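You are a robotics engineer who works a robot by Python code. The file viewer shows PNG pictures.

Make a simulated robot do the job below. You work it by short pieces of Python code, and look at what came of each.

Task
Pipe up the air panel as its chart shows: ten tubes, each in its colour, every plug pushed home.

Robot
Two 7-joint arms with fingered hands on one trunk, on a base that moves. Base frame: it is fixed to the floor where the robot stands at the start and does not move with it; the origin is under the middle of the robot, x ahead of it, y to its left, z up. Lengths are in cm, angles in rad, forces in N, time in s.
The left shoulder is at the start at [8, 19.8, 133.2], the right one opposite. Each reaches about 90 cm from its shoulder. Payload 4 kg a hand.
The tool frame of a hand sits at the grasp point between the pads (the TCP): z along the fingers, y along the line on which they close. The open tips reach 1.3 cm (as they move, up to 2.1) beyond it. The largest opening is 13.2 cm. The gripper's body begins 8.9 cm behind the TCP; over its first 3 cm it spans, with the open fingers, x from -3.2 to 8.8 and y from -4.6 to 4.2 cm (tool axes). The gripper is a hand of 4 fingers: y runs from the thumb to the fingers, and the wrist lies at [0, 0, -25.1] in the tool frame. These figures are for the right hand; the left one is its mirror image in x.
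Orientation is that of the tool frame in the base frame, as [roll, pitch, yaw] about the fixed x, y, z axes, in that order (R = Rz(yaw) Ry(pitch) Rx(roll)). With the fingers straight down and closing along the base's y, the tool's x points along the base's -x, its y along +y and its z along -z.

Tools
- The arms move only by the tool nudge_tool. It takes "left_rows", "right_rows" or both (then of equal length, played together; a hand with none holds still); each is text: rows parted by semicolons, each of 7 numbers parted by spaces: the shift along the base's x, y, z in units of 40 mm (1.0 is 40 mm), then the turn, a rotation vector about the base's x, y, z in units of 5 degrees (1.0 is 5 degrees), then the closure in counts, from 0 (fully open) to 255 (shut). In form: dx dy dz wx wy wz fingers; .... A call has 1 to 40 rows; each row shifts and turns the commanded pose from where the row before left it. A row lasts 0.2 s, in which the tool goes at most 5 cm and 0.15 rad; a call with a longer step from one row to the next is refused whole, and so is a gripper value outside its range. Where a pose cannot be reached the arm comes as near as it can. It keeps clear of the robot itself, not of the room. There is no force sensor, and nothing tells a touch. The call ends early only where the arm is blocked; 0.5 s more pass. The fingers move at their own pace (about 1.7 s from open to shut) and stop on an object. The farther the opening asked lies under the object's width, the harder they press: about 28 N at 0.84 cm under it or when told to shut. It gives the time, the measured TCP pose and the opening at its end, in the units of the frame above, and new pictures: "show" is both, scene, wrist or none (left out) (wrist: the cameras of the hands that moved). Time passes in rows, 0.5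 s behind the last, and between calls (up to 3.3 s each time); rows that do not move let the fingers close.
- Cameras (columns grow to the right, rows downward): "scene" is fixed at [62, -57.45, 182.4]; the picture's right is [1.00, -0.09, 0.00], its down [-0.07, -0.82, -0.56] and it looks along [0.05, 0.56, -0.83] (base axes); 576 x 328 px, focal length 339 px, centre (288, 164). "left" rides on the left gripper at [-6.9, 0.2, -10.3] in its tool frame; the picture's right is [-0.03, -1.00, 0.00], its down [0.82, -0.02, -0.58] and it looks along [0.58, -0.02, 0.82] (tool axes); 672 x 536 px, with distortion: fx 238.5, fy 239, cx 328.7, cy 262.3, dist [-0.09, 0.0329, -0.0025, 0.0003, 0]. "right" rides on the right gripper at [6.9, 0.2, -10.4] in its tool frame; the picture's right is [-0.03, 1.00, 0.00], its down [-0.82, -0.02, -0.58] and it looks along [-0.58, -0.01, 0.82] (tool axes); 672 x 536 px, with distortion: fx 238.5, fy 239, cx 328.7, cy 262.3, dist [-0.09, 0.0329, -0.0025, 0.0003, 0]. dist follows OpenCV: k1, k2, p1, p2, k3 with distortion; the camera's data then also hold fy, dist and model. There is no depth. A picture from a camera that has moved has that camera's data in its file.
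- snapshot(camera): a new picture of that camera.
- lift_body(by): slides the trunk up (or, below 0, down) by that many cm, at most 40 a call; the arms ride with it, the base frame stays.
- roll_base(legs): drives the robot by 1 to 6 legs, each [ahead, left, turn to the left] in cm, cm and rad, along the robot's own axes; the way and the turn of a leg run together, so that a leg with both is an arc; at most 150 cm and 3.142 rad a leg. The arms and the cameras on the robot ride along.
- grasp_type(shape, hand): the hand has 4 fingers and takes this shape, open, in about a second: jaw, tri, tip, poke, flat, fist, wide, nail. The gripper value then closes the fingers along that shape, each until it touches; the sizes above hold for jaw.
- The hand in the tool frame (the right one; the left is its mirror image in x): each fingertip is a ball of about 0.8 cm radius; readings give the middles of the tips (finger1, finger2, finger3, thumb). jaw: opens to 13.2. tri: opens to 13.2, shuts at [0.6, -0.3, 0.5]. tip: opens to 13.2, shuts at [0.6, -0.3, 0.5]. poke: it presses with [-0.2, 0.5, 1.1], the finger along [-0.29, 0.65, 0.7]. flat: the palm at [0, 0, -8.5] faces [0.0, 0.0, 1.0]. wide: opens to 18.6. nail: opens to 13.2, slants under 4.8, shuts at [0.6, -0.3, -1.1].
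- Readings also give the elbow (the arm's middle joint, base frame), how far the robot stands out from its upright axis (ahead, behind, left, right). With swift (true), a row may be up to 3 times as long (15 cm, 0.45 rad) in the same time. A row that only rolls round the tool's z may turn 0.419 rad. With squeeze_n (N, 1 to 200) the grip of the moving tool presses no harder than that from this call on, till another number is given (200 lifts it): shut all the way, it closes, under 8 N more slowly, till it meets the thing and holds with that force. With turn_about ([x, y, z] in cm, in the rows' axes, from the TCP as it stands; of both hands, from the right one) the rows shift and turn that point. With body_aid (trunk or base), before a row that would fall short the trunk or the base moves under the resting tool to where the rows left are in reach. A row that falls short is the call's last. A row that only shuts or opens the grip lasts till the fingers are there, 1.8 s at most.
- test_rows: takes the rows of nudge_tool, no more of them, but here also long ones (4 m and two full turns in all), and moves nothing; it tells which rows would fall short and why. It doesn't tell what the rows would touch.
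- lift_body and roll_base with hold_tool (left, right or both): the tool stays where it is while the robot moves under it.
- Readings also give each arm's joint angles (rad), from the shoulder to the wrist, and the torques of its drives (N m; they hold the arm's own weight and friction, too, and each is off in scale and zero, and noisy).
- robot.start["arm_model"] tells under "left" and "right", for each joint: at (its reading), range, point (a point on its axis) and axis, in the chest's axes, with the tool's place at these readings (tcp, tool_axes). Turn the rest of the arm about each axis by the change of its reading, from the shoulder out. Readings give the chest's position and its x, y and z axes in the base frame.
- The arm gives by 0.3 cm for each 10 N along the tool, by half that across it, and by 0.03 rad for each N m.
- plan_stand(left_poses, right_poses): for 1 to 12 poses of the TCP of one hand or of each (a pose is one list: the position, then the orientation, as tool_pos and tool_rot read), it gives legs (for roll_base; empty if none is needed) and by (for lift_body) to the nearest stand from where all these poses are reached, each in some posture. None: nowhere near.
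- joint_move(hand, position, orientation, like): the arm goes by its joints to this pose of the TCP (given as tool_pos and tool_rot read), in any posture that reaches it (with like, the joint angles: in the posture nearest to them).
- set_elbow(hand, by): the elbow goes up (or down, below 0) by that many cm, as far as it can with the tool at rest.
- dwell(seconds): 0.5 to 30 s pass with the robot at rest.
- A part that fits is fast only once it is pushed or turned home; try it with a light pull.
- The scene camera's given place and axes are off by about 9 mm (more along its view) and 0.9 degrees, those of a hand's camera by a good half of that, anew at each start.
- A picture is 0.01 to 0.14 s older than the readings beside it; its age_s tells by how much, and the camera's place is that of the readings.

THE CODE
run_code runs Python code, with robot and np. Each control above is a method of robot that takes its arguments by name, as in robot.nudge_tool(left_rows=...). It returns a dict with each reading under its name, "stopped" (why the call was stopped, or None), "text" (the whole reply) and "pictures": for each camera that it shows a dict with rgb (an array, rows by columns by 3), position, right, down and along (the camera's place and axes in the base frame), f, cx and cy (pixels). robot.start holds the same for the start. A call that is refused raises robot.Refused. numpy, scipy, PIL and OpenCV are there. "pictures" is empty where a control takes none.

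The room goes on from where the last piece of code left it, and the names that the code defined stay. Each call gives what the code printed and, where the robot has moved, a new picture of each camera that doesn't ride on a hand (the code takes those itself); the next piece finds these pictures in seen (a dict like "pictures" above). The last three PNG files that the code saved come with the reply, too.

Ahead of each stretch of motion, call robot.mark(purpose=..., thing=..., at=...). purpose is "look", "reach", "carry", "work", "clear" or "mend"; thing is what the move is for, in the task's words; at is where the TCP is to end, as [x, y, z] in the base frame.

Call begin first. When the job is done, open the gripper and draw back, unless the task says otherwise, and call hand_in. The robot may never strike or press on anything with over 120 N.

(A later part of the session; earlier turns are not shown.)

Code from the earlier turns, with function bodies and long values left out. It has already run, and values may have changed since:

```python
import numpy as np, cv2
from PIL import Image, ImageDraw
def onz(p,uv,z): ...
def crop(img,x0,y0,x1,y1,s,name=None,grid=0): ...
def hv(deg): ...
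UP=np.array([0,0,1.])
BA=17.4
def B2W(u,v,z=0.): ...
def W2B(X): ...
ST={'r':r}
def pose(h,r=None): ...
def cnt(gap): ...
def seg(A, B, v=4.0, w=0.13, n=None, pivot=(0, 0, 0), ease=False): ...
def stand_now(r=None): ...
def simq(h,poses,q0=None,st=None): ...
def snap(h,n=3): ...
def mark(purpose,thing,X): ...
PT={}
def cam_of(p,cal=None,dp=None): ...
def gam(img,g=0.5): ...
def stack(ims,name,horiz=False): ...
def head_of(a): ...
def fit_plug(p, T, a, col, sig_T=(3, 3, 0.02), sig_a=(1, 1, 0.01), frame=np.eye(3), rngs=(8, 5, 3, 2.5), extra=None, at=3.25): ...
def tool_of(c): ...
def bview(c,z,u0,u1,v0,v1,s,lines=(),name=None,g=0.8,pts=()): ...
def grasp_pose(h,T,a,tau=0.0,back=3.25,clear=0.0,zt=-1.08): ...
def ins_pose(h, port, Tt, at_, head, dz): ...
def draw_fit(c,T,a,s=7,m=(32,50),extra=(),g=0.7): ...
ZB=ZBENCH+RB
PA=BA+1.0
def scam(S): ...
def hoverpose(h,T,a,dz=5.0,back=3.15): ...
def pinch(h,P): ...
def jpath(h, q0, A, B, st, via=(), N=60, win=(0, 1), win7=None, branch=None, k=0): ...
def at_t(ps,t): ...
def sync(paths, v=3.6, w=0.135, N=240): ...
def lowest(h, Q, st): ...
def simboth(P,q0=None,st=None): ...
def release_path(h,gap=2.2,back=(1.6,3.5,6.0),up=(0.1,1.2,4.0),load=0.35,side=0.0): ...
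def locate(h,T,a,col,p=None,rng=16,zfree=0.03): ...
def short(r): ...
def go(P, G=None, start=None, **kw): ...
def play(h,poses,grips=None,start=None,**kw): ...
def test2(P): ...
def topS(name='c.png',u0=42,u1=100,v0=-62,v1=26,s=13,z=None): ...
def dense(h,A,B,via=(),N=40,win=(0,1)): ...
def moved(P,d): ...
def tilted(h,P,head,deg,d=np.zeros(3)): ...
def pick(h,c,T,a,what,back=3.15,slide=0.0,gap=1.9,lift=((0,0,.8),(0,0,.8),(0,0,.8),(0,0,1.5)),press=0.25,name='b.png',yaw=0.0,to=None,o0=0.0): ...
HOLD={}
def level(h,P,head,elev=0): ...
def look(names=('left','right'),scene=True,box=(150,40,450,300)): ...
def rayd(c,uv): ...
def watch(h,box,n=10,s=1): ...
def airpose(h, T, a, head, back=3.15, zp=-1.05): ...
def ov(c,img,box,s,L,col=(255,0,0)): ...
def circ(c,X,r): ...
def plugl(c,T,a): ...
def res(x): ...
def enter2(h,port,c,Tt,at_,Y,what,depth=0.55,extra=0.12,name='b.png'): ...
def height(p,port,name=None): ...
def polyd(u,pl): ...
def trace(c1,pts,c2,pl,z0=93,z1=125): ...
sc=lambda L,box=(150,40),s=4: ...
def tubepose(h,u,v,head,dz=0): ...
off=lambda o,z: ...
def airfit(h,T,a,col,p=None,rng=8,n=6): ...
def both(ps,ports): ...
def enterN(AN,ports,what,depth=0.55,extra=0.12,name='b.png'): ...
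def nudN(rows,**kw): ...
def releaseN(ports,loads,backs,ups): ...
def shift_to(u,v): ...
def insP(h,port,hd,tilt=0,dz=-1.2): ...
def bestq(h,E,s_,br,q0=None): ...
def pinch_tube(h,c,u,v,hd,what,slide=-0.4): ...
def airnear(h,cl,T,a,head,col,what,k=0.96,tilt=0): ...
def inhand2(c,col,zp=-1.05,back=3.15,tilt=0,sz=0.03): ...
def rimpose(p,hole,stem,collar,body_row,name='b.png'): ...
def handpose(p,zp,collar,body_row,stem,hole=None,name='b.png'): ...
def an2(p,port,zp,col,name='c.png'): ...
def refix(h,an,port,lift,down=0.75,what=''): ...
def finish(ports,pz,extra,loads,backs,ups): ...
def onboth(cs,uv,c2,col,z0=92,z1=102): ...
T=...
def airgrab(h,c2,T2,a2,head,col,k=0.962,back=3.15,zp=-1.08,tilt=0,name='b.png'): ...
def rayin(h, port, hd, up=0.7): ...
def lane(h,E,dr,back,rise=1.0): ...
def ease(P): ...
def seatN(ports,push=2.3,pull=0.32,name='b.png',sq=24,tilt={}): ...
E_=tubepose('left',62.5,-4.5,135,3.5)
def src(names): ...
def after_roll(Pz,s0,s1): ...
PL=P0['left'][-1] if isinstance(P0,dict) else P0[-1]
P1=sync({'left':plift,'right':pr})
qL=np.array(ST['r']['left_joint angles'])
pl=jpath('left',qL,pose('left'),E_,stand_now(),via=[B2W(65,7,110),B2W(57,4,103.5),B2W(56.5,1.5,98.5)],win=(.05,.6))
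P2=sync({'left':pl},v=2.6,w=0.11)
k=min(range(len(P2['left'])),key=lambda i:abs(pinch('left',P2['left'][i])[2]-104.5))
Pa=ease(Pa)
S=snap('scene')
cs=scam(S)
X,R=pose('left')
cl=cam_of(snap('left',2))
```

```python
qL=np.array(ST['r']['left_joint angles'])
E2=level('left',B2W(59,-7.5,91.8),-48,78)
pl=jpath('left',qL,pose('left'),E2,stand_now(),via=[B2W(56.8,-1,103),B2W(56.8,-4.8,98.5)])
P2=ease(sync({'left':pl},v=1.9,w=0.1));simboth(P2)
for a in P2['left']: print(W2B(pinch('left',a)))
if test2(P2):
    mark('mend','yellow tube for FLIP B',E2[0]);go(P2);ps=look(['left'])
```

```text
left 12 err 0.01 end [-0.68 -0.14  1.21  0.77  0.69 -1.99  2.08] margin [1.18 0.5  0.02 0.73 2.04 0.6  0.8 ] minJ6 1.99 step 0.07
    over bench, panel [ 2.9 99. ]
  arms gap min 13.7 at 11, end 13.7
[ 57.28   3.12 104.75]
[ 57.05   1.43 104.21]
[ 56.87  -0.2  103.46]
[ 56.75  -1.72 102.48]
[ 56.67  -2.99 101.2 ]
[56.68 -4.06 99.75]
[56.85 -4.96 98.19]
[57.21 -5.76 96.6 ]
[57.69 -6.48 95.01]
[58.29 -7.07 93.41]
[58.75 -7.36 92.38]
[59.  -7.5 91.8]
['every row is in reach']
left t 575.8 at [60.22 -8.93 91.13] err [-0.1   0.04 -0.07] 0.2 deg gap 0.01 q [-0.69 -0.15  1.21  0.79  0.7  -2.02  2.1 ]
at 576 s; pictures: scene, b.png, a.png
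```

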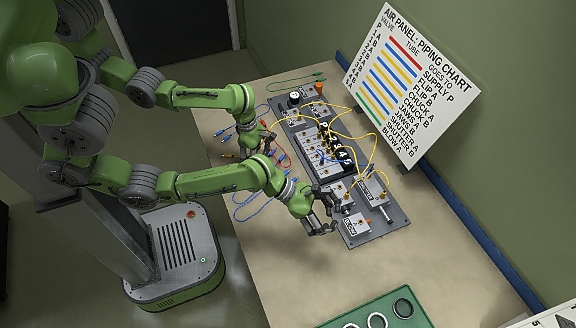

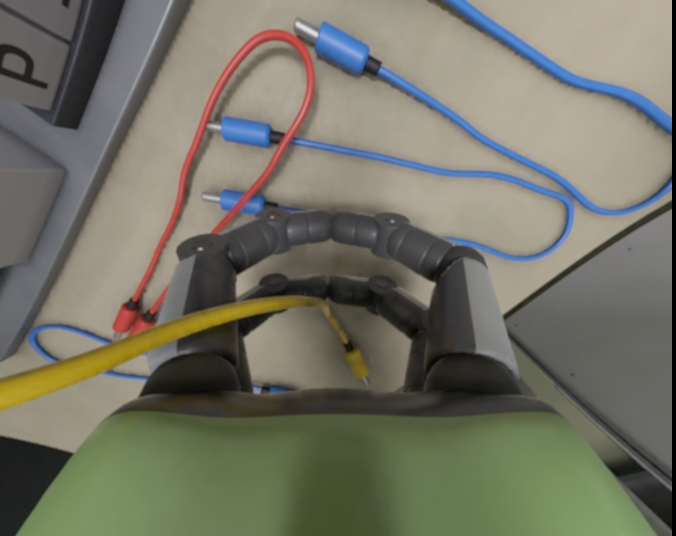

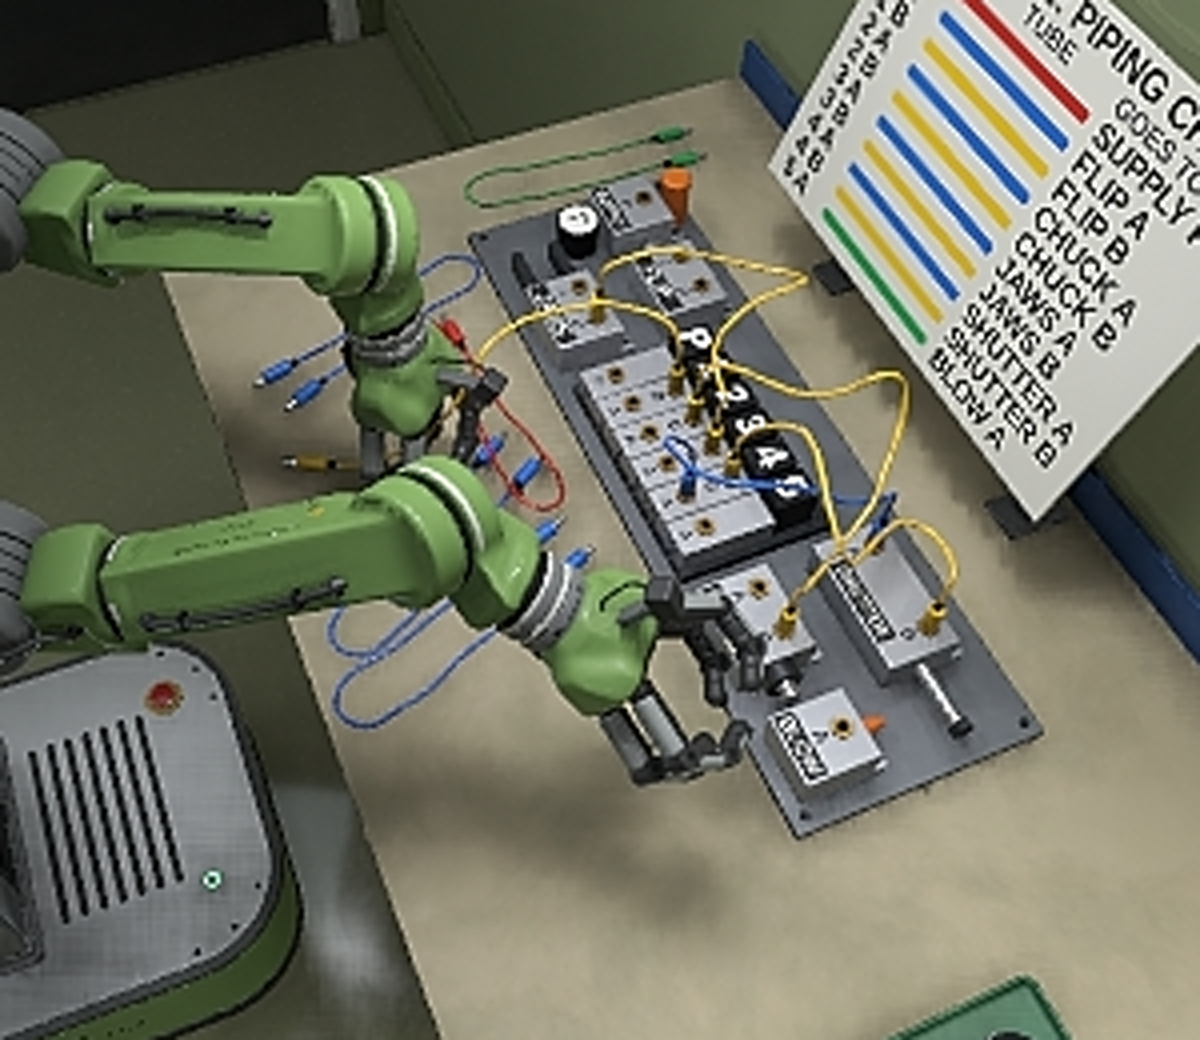

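```python
p=snap('left',4);c=cam_of(p)
T0=onz(c,(369,386),ZB);C0=onz(c,(347,345),ZB);print(W2B(T0),W2B(C0),np.linalg.norm(T0-C0))
cs=scam(ps['scene']);print(W2B(onz(cs,sc([(283,462)])[0],ZB)),W2B(onz(cs,sc([(335,463)])[0],ZB)))
c,T,a=locate('left',T0,T0-C0,'yellow',p=p,rng=6)
stack([draw_fit(c,T,a,s=7,m=(50,45)),bview(cs,ZB,42,70,-16,12,22,g=.7)],'b.png',True)
```

```text
[47.99 -1.37 88.6 ] [52.89 -3.43 88.6 ] 5.3160961226903005
[48.7  -1.57 88.6 ] [52.82 -3.28 88.6 ]
Traceback (most recent call last):
  File "code231", line 4, in <module>
    c,T,a=locate('left',T0,T0-C0,'yellow',p=p,rng=6)
          ~~~~~~^^^^^^^^^^^^^^^^^^^^^^^^^^^^^^^^^^^^
  File "code75", line 5, in locate
    T,a,e,b=fit_plug(c,T,flat(a),col,rngs=(rng,10,6,3));T[2]=ZB
            ~~~~~~~~^^^^^^^^^^^^^^^^^^^^^^^^^^^^^^^^^^^
KeyError: 'yellow'
at 576 s; pictures: none, as the robot has not moved
```

```python
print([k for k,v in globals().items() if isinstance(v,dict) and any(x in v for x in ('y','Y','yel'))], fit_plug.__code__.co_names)
c,T,a=locate('left',T0,T0-C0,'y',p=p,rng=6)
stack([draw_fit(c,T,a,s=7,m=(50,45)),bview(cs,ZB,42,70,-16,12,22,g=.7)],'b.png',True)
```

```text
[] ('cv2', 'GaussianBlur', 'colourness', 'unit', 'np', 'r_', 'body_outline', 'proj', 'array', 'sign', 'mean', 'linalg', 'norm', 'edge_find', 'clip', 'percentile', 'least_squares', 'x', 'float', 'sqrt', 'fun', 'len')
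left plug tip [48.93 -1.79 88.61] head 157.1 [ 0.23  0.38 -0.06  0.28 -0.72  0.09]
at 576 s; pictures: b.png
```

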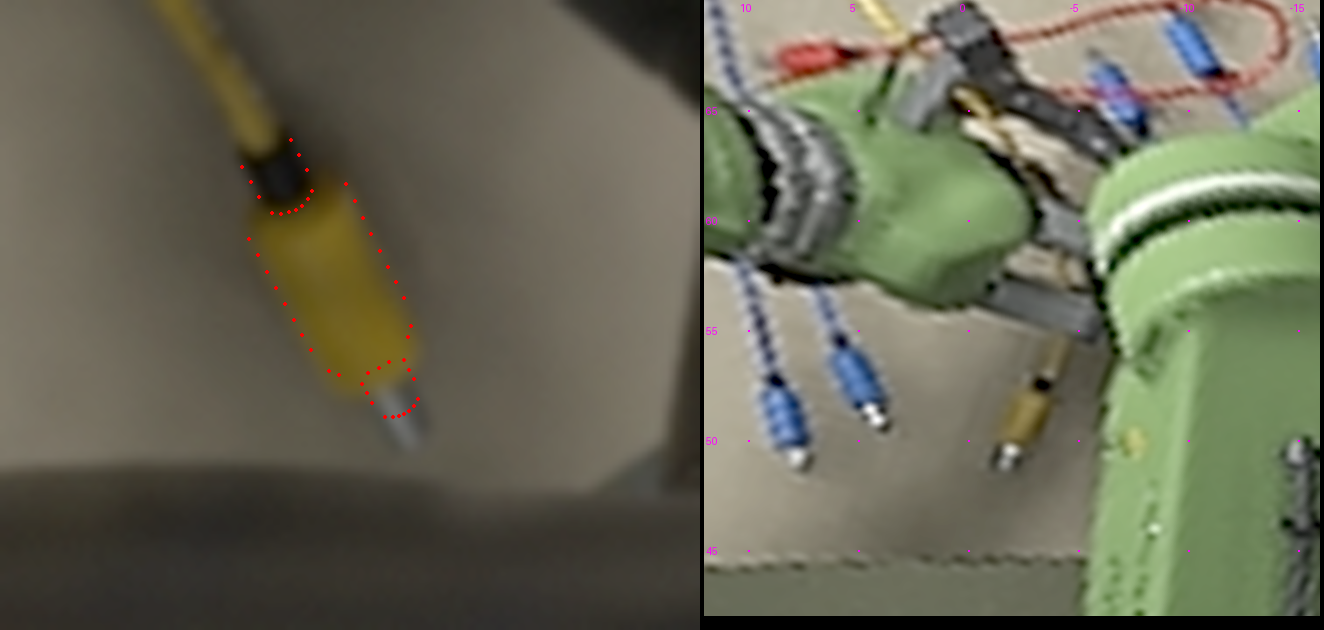

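```python
qL=np.array(ST['r']['left_joint angles']);Ty=B2W(48.5,-1.6,ZB);ay=hv(BA+157)
H=hoverpose('left',Ty,ay,dz=3.5);G=grasp_pose('left',Ty,ay,back=3.15)
pl=jpath('left',qL,pose('left'),H,stand_now())
P2=ease(sync({'left':pl},v=2.0,w=0.1));qe=simboth(P2);simboth({'left':seg(H,G,v=1)},qe)
if test2(P2):
    mark('mend','yellow plug for FLIP B',G[0]);go(P2,{'left':cnt(1.9)});p=snap('left',4);c,T,a=locate('left',Ty,ay,'y',p=p,rng=12)
    stack([draw_fit(c,T,a,s=6,m=(50,45)),crop(gam(p['rgb'],.6),200,150,470,420,2)],'b.png',True)
```

```text
left 6 err 0.01 end [-0.72 -0.41  1.5   0.72  0.83 -2.28  2.72] margin [1.15 0.74 0.16 0.67 2.04 0.59 0.29] minJ6 2.07 step 0.12
    over bench, panel [ 2.8 99. ]
  arms gap min 13.5 at 4, end 13.7
 left 4 err 0.01 end [-0.72 -0.39  1.39  0.74  0.76 -2.17  2.65] margin [1.15 0.74 0.19 0.69 2.05 0.61 0.3 ] minJ6 2.17 step 0.03
    over bench, panel [-0.3 99. ]
  arms gap min 13.2 at 3, end 13.2
['every row is in reach']
left t 577.4 at [53.23 -3.63 91.24] err [ 0.17 -0.1   0.07] 0.2 deg gap 1.75 q [-0.72 -0.4   1.5   0.7   0.81 -2.25  2.7 ]
left plug tip [48.28 -2.99 88.6 ] head -171.7 [ 0.07 -0.2  -0.67 -0.21  0.37 -0.26]
at 578 s; pictures: scene, b.png
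```

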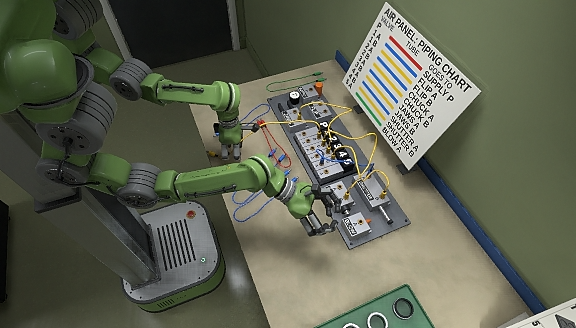

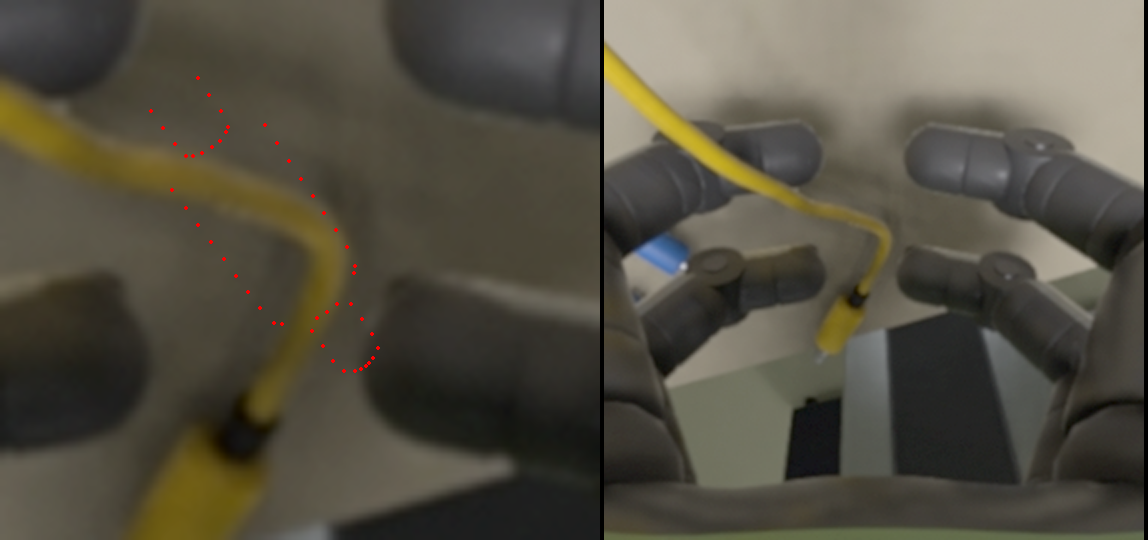

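```python
S=snap('scene');cs=scam(S);p=snap('left',4);c=cam_of(p)
stack([crop(gam(S['rgb'],.7),195,115,275,175,9,grid=5),crop(gam(p['rgb'],.6),280,240,370,345,6,grid=10)],'a.png',True)
stack([bview(c,ZB,40,60,-10,10,30,g=.6),bview(cs,ZB,40,60,-10,10,30,g=.7)],'b.png',True)
```

```text
at 578 s; pictures: a.png, b.png
```

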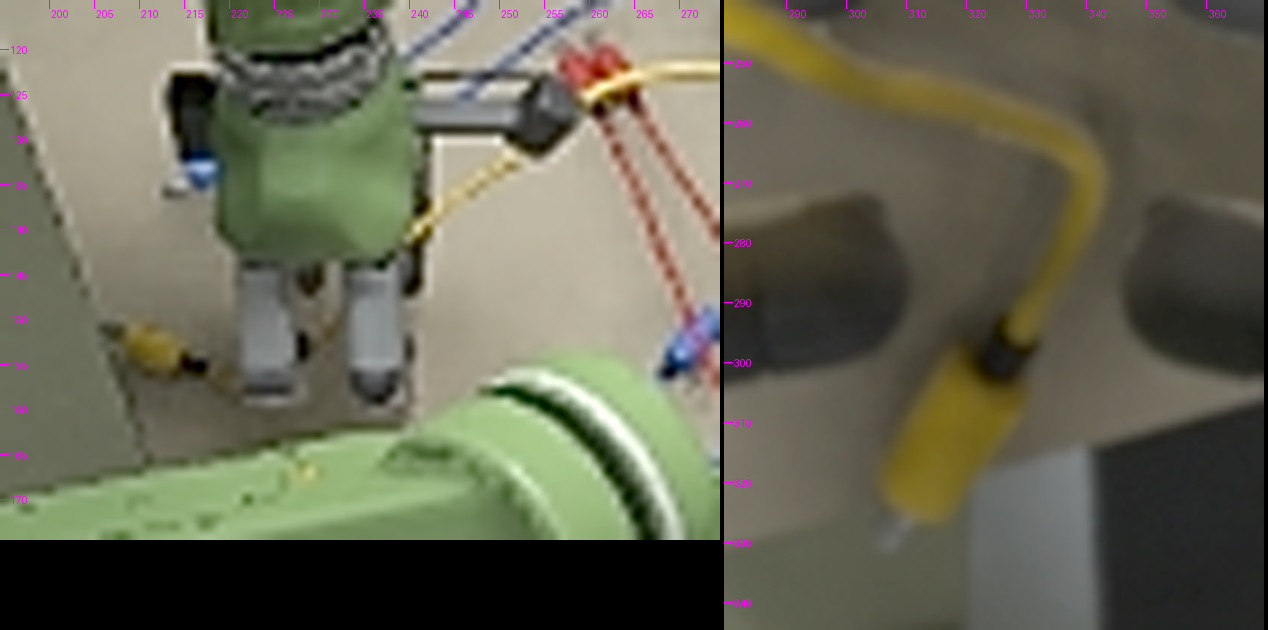

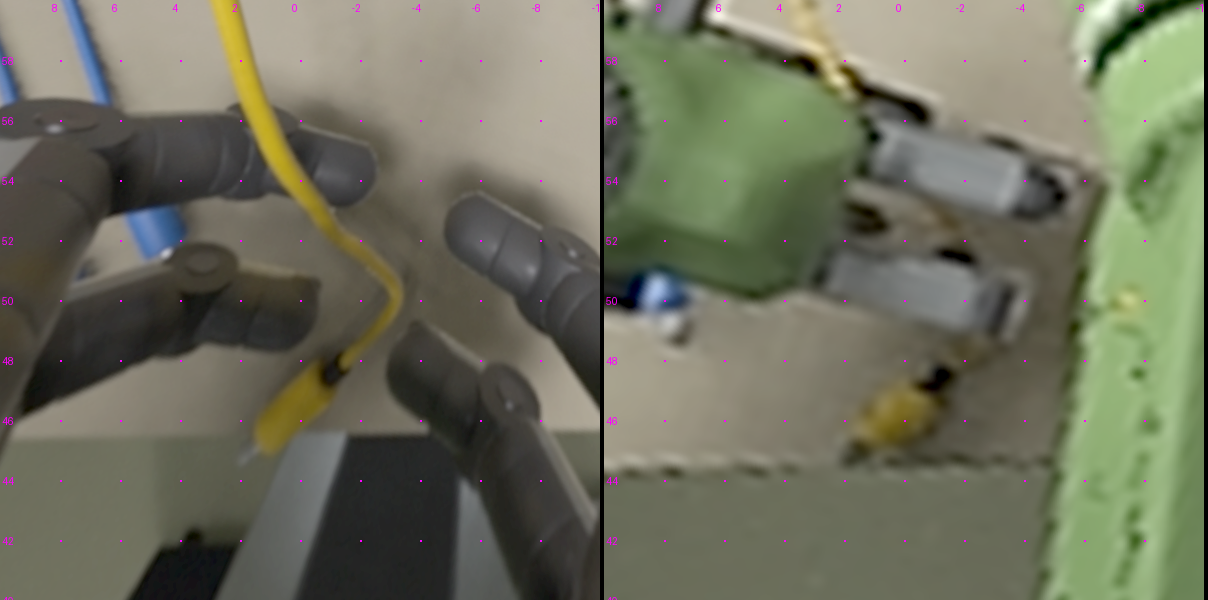

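```python
T0=onz(c,(306.5,330),ZB);C0=onz(c,(327,297),ZB)
c,T,a=locate('left',T0,T0-C0,'y',p=p,rng=5)
stack([draw_fit(c,T,a,s=6,m=(50,45)),Image.fromarray(gam(p['rgb'],.7).astype(np.uint8))],'b.png',True)
pl_s=np.array([(216,155),(222,158),(228,155),(232,150.5),(240,141.5),(246,136.5),(252,132),(260,125),(266,123),(274,122)],float)
o=trace(c,[(335,283),(341,268),(325,258),(305,253),(285,244),(260,227),(230,202),(205,176)],cs,pl_s,z0=88,z1=101)
print([W2B(t) for t in np.array(list(ST['r']['left_fingertips'].values()) if isinstance(ST['r']['left_fingertips'],dict) else ST['r']['left_fingertips'])])
```

```text
left plug tip [44.84  1.95 88.6 ] head 132.0 [ 0.25  0.15 -0.17  0.01 -0.01  0.04]
[48.57 -2.24 88.2 ] 0.0
[51.51 -3.7  90.7 ] 0.0
[57.58 -5.27 98.9 ] 0.0
[55.06 -3.23 93.9 ] 0.0
[55.92 -2.77 94.2 ] 0.1
[55.97 -0.81 91.3 ] 0.0
[58.53 -2.52 95.7 ] 0.0
[59.54 -3.22 97.3 ] 0.0
[array([-1.22,  2.22, -1.08]), array([ 2.22,  1.06, -1.1 ]), array([ 1.19, -2.22, -1.06]), array([-2.22, -1.06, -1.16])]
at 578 s; pictures: b.png
```

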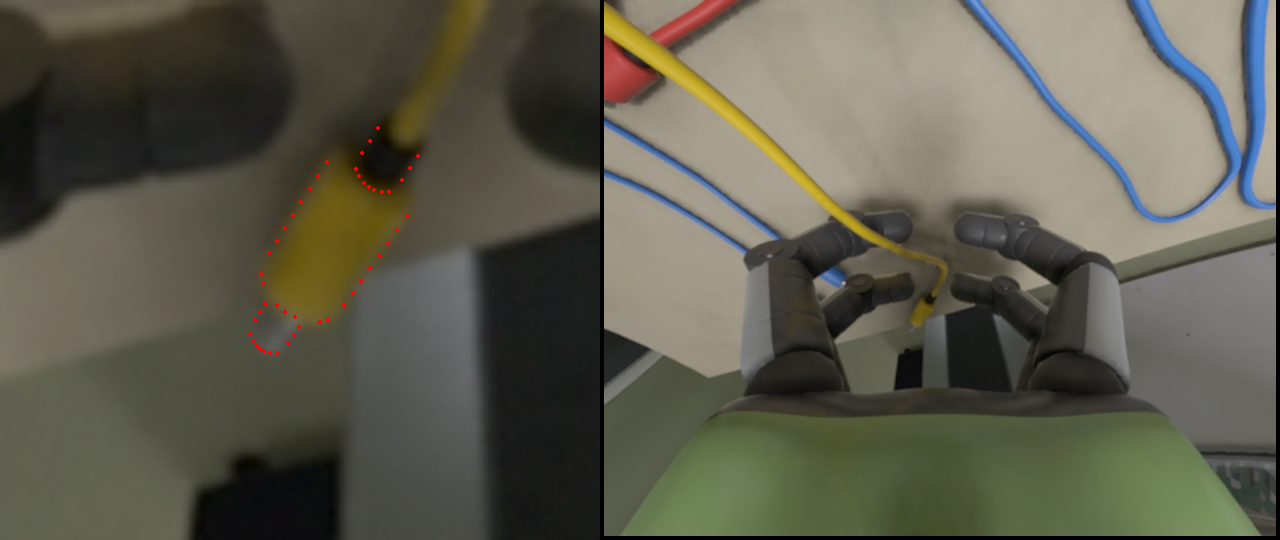

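```python
qL=np.array(ST['r']['left_joint angles']);Ty,ay=T,a
H=hoverpose('left',Ty,ay,dz=2.2);G=grasp_pose('left',Ty,ay,back=3.15)
pl=jpath('left',qL,tool_of(c),H,stand_now())
P2=ease(sync({'left':pl},v=1.6,w=0.09));qe=simboth(P2);simboth({'left':seg(H,G,v=1)},qe)
if test2(P2):
    mark('mend','yellow plug for FLIP B',G[0]);go(P2);p=snap('left',4);c,T,a=locate('left',Ty,ay,'y',p=p,rng=12)
    stack([draw_fit(c,T,a,s=6,m=(50,45)),crop(gam(p['rgb'],.6),200,150,470,420,2)],'b.png',True)
```

```text
left 6 err 0.00 end [-0.77 -0.65  1.51  0.94  0.82 -2.27  2.32] margin [1.1  0.51 0.14 0.7  2.03 0.58 0.37] minJ6 2.27 step 0.09
    over bench, panel [ 1.9 99. ]
  arms gap min 13.3 at 3, end 13.3
 left 3 err 0.01 end [-0.77 -0.62  1.44  0.95  0.78 -2.2   2.28] margin [1.1  0.51 0.17 0.91 2.06 0.62 0.69] minJ6 2.20 step 0.02
    over bench, panel [-0.3 99. ]
  arms gap min 13.0 at 2, end 13.0
['every row is in reach']
left t 579.2 at [48.08 -1.65 89.81] err [-0.08  0.08 -0.06] 0.4 deg gap 1.75 q [-0.77 -0.65  1.52  0.93  0.82 -2.25  2.32]
left plug tip [44.51  2.03 88.6 ] head 143.4 [ 0.58 -0.25 -0.81  0.25 -0.17  1.24]
at 580 s; pictures: scene, b.png
```

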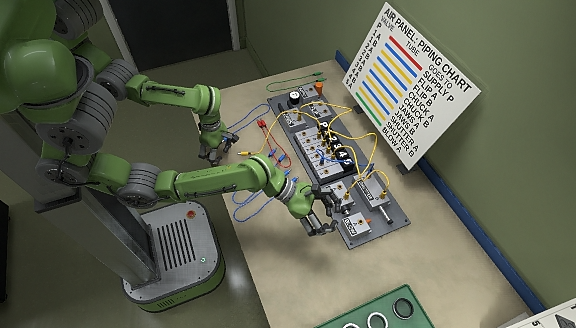

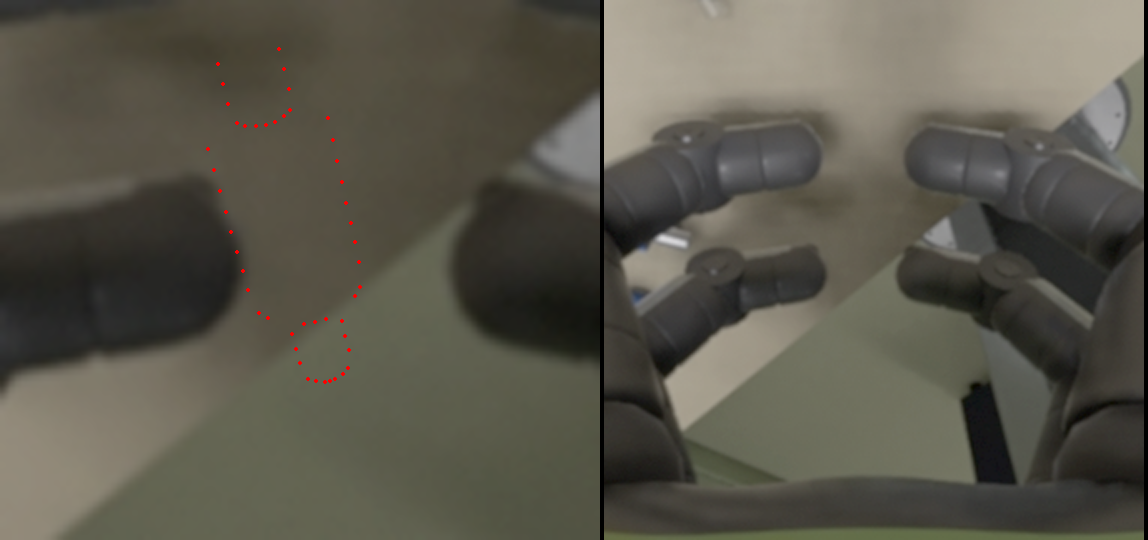

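```python
S=snap('scene');cs=scam(S);p=snap('left',4);c=cam_of(p)
stack([crop(gam(S['rgb'],.8),195,90,345,200,7,grid=10)],'a.png',True)
stack([Image.fromarray(gam(p['rgb'],.7).astype(np.uint8)),bview(cs,ZB,42,72,-16,14,18,g=.7)],'b.png',True)
```

```text
at 580 s; pictures: a.png, b.png
```

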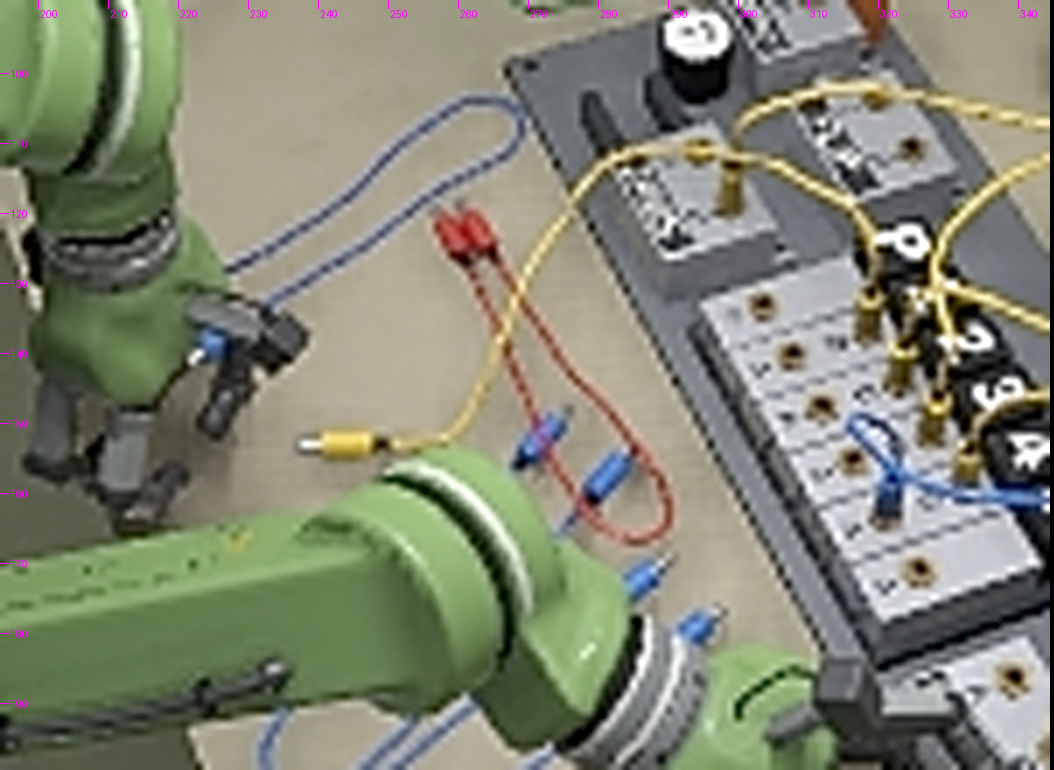

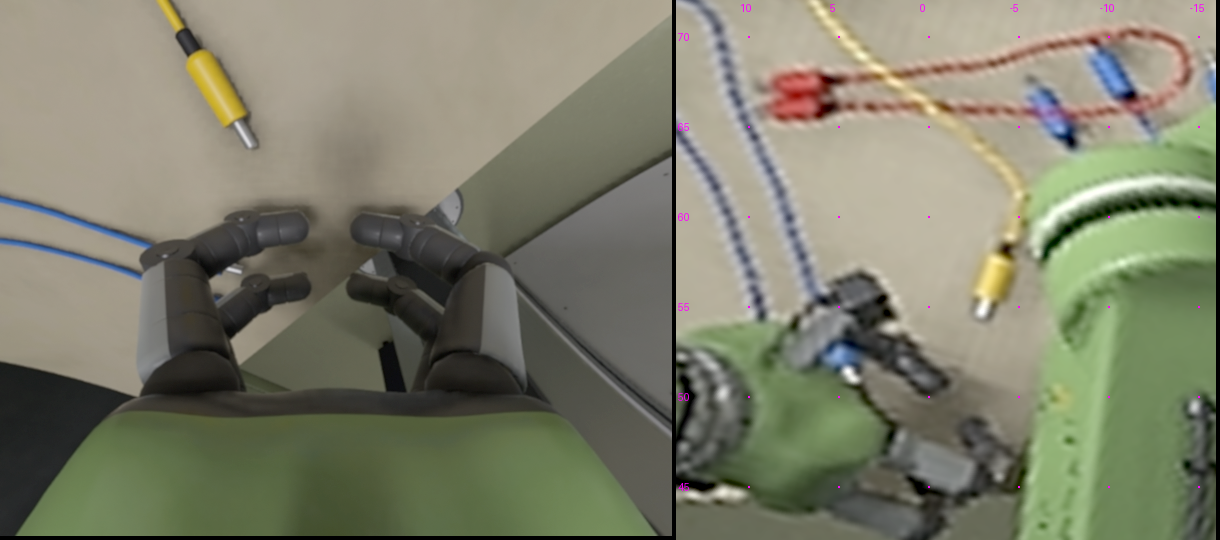

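```python
T0=onz(c,(253,146),ZB);C0=onz(c,(186,42),ZB)
c,Ty,ay=locate('left',T0,T0-C0,'y',p=p,rng=8)
qL=np.array(ST['r']['left_joint angles'])
H=hoverpose('left',Ty,ay,dz=3.2);G=grasp_pose('left',Ty,ay,back=3.15)
A=tool_of(c);pl=jpath('left',qL,A,H,stand_now(),via=[(pinch('left',A)+pinch('left',H))/2+UP*1.0])
P2=ease(sync({'left':pl},v=2.4,w=0.11));qe=simboth(P2);simboth({'left':seg(H,G,v=1)},qe)
if test2(P2):
    mark('mend','yellow plug for FLIP B',G[0]);go(P2);p=snap('left',4);c,T,a=locate('left',Ty,ay,'y',p=p,rng=12)
    stack([draw_fit(c,T,a,s=6,m=(50,45)),crop(gam(p['rgb'],.6),200,150,470,420,2)],'b.png',True)
```

```text
left plug tip [54.24 -3.05 88.58] head 158.6 [ 0.07  0.47 -0.1   0.04 -0.08  0.5 ]
 left 6 err 0.02 end [-0.65 -0.12  1.34  0.54  0.77 -2.19  2.62] margin [1.12 0.57 0.14 0.5  2.05 0.62 0.37] minJ6 2.19 step 0.13
    over bench, panel [ 2.6 99. ]
  arms gap min 13.8 at 0, end 14.6
 left 4 err 0.01 end [-0.65 -0.11  1.25  0.56  0.71 -2.09  2.57] margin [1.21 1.04 0.34 0.51 2.11 0.7  0.39] minJ6 2.09 step 0.02
    over bench, panel [-0.3 99. ]
  arms gap min 14.5 at 2, end 14.5
['every row is in reach']
left t 581.2 at [58.58 -5.06 90.95] err [-0.27 -0.2   0.08] 0.4 deg gap 1.75 q [-0.66 -0.12  1.34  0.54  0.77 -2.19  2.63]
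left plug tip [54.36 -2.81 88.6 ] head 159.2 [ 0.07  0.04  0.06  0.57 -0.19  0.03]
at 581 s; pictures: scene, b.png
```

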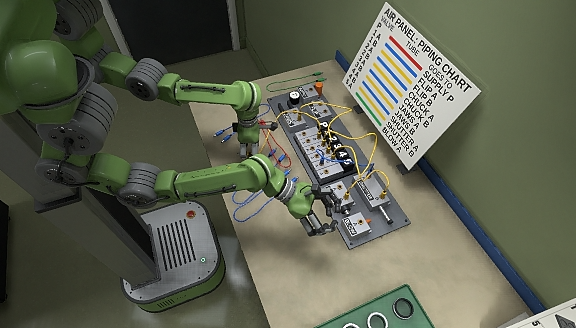

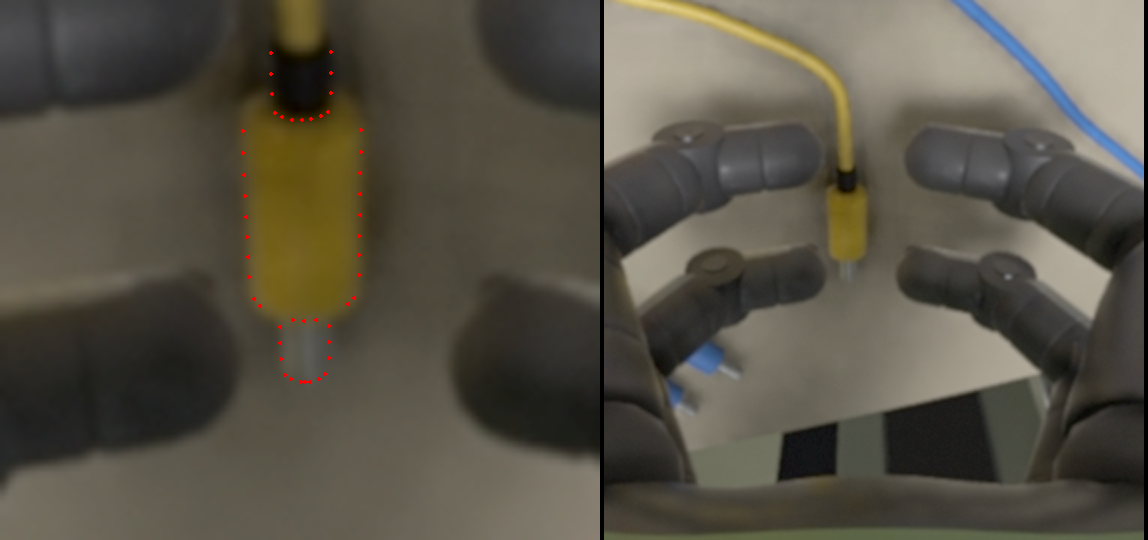

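```python
c,Tt,at_=pick('left',c,T,a,'yellow plug for FLIP B',gap=1.75,to=PT['FB'])
```

```text
left t 583.5 at [59.12 -4.53 87.78] err [0.13 0.04 0.36] 0.6 deg gap 0.4 q [-0.65 -0.11  1.25  0.56  0.7  -2.09  2.57]
 tq [1.18, 9.82, 8.99, 4.57, -0.06, 0.05, 0.0] tips [[-1.82, 0.84, -1.05], [1.85, 1.38, -1.07], [1.79, -1.41, -1.09], [-1.77, -0.7, -1.01]]
left t 584.9 None at B [59.11 -4.57 91.59] gap 0.42 tq [1.24, 14.07, 12.57, 6.39, 0.09, -0.11, 0.05]
 tips [[-1.87, 0.75, -1.08], [1.81, 1.16, -1.11], [1.77, -1.28, -1.18], [-1.86, -0.81, -1.06]]
 in hand [ 5.09 -0.03 -0.95] [ 1.   -0.01  0.  ] [ 0.26  0.49  0.05 -0.07  0.1   0.04]
at 585 s; pictures: scene, b.png
```

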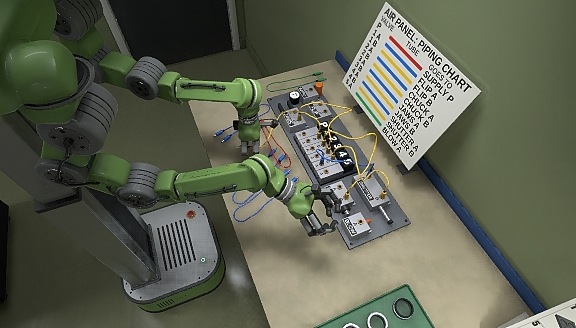

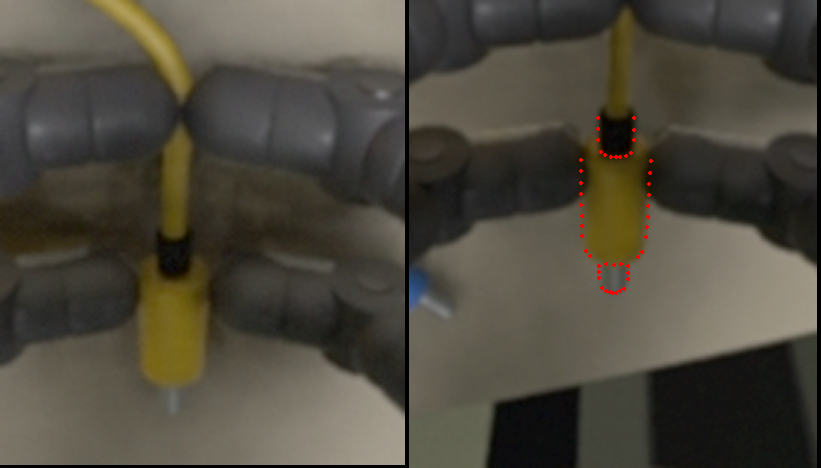

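```python
p=snap('left',8);c=cam_of(p);X,R=tool_of(c);ims=[]
for zp in (-0.52,-0.8,-1.05):
    Tt,at_,rr=inhand2(c,'y',zp=zp);print(zp,Tt,at_,rr);ims.append(draw_fit(c,X+R@Tt,R@at_,s=7,m=(30,45)))
ims.append(crop(gam(p['rgb'],.5),300,255,356,335,7,grid=5))
stack(ims,'b.png',True)
```

```text
-0.52 [ 5.46 -0.04 -0.67] [ 1.   -0.01 -0.04] [ 0.17  0.22 -0.18  0.04 -0.09  0.09]
-0.8 [ 5.22 -0.03 -0.84] [ 1.   -0.01 -0.01] [ 0.24  0.38 -0.04 -0.08  0.01  0.07]
-1.05 [ 4.99 -0.02 -1.01] [ 1.   -0.    0.01] [ 0.29  0.53  0.1  -0.21  0.13  0.05]
at 585 s; pictures: b.png
```

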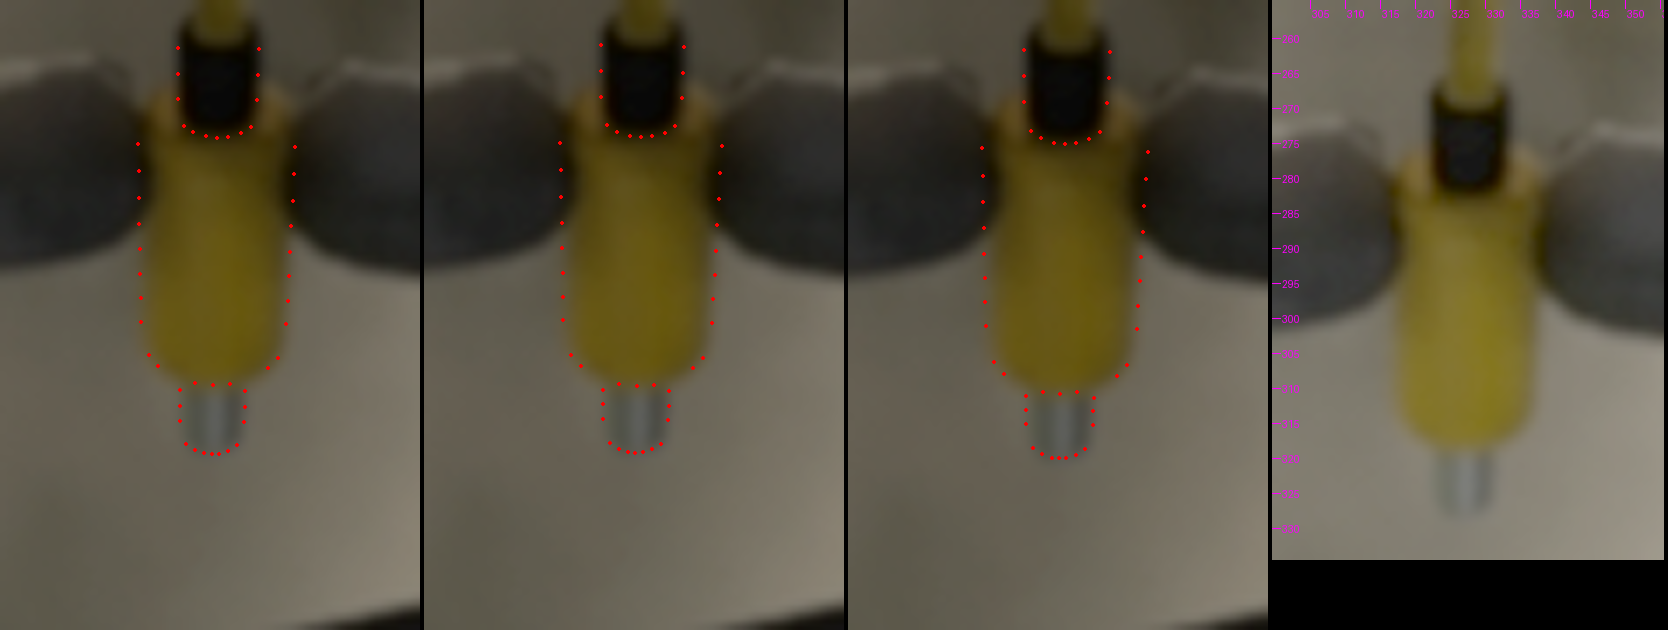

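```python
Tt,at_,rr=inhand2(c,'y',zp=-0.8);HOLD['left']=(Tt,at_);st=stand_now()
for hd in (-36,-42,-48):
    for tl in (0,4):
        E=tilted('left',ins_pose('left','FB',Tt,at_,PA+hd,-1.2),PA+hd,-tl);q=bestq('left',E,st,-1);print('hd',hd,'tilt',tl,q)
        if q: simboth({'left':[E]},{'left':np.array(q),'right':np.array(ST['r']['right_joint angles'])},st)
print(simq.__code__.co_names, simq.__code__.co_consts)
```

```text
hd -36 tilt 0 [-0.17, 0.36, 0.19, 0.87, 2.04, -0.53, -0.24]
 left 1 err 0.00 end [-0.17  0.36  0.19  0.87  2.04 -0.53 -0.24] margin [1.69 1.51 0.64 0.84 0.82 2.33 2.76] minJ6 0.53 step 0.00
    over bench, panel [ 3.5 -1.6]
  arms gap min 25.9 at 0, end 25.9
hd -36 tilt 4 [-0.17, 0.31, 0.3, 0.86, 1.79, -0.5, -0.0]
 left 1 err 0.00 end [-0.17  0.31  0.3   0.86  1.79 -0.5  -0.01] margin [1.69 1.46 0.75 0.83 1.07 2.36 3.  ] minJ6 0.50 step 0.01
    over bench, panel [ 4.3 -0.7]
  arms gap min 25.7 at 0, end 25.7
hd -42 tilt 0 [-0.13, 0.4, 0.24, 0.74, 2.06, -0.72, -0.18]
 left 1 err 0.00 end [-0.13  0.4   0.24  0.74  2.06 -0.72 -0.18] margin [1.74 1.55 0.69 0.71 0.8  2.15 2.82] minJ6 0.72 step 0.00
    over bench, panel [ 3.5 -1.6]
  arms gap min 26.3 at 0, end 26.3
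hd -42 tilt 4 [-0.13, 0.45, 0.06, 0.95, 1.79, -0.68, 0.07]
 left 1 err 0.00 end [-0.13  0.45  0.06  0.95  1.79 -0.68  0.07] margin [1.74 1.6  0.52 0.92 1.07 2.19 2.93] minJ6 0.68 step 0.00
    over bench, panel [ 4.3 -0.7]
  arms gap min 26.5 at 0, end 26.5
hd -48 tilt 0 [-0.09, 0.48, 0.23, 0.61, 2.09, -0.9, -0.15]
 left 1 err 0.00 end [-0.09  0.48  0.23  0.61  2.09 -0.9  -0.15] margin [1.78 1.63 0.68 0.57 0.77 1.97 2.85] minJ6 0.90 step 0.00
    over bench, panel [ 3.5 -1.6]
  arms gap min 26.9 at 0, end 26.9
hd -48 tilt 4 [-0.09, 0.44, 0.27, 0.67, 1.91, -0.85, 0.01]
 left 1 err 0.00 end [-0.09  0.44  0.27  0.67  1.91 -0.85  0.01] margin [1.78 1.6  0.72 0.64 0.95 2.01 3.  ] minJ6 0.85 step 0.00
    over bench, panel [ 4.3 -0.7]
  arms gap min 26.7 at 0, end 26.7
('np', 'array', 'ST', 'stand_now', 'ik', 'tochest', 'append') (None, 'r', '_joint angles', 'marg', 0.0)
at 585 s; pictures: none, as the robot has not moved
```

```python
qL=np.array(ST['r']['left_joint angles']);A=tool_of(c)
E,dr=rayin('left','FB',-42,up=0.8);L0,vias=lane('left',E,dr,13,rise=1.6)
print(W2B(pinch('left',L0)),[W2B(v) for v in vias],W2B(pinch('left',E)))
pa=jpath('left',qL,A,L0,st,via=[B2W(62,1,98.5),B2W(71,10,100.5)],win=(0.05,1))
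pb=dense('left',L0,E,via=vias,N=30)
P=ease(sync({'left':pa+pb[1:]},v=3.2,w=0.125));qe=simboth(P)
for a_ in P['left']: print(W2B(pinch('left',a_)),'elev %.0f hd %.0f'%(np.degrees(np.arcsin(np.clip(-a_[1][2,2],-1,1))),head_of(-a_[1][:,0]+a_[1][:,2])-PA),'tip z %.1f'%(a_[0]+a_[1]@Tt)[2])
test2(P)
```

```text
[78.96 10.01 98.78] [array([82.89,  6.6 , 98.78]), array([86.36,  3.58, 98.7 ]), array([88.38,  1.83, 97.78])] [88.77  1.48 97.18]
 left 21 err 0.01 end [-0.11  0.29  0.42  0.72  1.98 -0.71 -0.09] margin [1.28 0.63 0.17 0.54 0.88 0.67 0.41] minJ6 0.71 step 0.23
    over bench, panel [5.2 0.4]
  arms gap min 17.8 at 0, end 25.9
[58.33 -2.87 94.25] elev 86 hd -25 tip z 93.9
[59.06 -2.09 95.48] elev 79 hd -32 tip z 95.0
[59.84 -1.26 96.6 ] elev 73 hd -38 tip z 95.9
[60.55 -0.51 97.43] elev 66 hd -42 tip z 96.4
[61.4   0.37 98.15] elev 60 hd -44 tip z 96.8
[62.38  1.41 98.67] elev 53 hd -47 tip z 97.0
[63.5   2.72 99.1 ] elev 47 hd -48 tip z 97.1
[64.72  4.24 99.51] elev 40 hd -47 tip z 97.2
[65.99  5.8  99.86] elev 34 hd -47 tip z 97.3
[ 67.32   7.3  100.14] elev 28 hd -46 tip z 97.3
[ 68.69   8.62 100.35] elev 22 hd -45 tip z 97.3
[ 70.13   9.63 100.48] elev 16 hd -44 tip z 97.3
[ 71.7   10.18 100.47] elev 11 hd -43 tip z 97.2
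[ 73.78  10.47 100.17] elev 6 hd -43 tip z 96.8
[76.51 10.42 99.52] elev 2 hd -42 tip z 96.1
[79.47  9.57 98.78] elev -1 hd -42 tip z 95.4
[81.88  7.47 98.78] elev -1 hd -42 tip z 95.4
[84.29  5.38 98.77] elev -1 hd -42 tip z 95.3
[86.7   3.28 98.65] elev -1 hd -42 tip z 95.2
[88.05  2.11 97.69] elev -1 hd -42 tip z 94.3
[88.77  1.48 97.18] elev -1 hd -42 tip z 93.8
['every row is in reach']
at 585 s; pictures: scene
```

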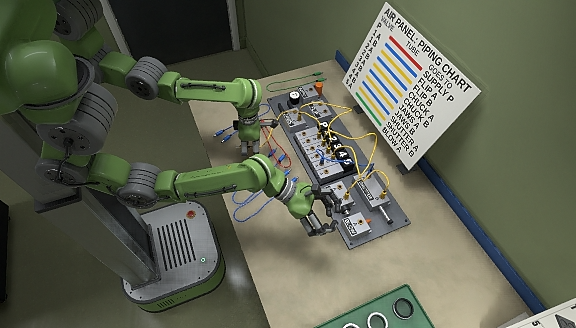

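```python
mark('carry','yellow plug for FLIP B',E[0]);go(P,start={'left':A})
p=snap('left',6);an=an2(p,'FB',-0.8,'y',name='c.png');ps=look(['left'])
```

```text
left t 589.5 at [89.73  0.81 99.14] err [ 0.23 -0.02  0.15] 0.4 deg gap 0.35 q [-0.12  0.3   0.41  0.74  1.96 -0.71 -0.06]
tip in tool [ 5.16 -0.05 -0.79] axis [ 1.   -0.01  0.  ] res None
 port seen [ 0.19 -0.09] 0.98 others [array([ 0.15, -0.1 ])] | tip-port fwd -0.63 left 0.31 up 1.04 | lean fwd 0.8 left -0.2
at 590 s; pictures: scene, c.png, b.png, a.png
```

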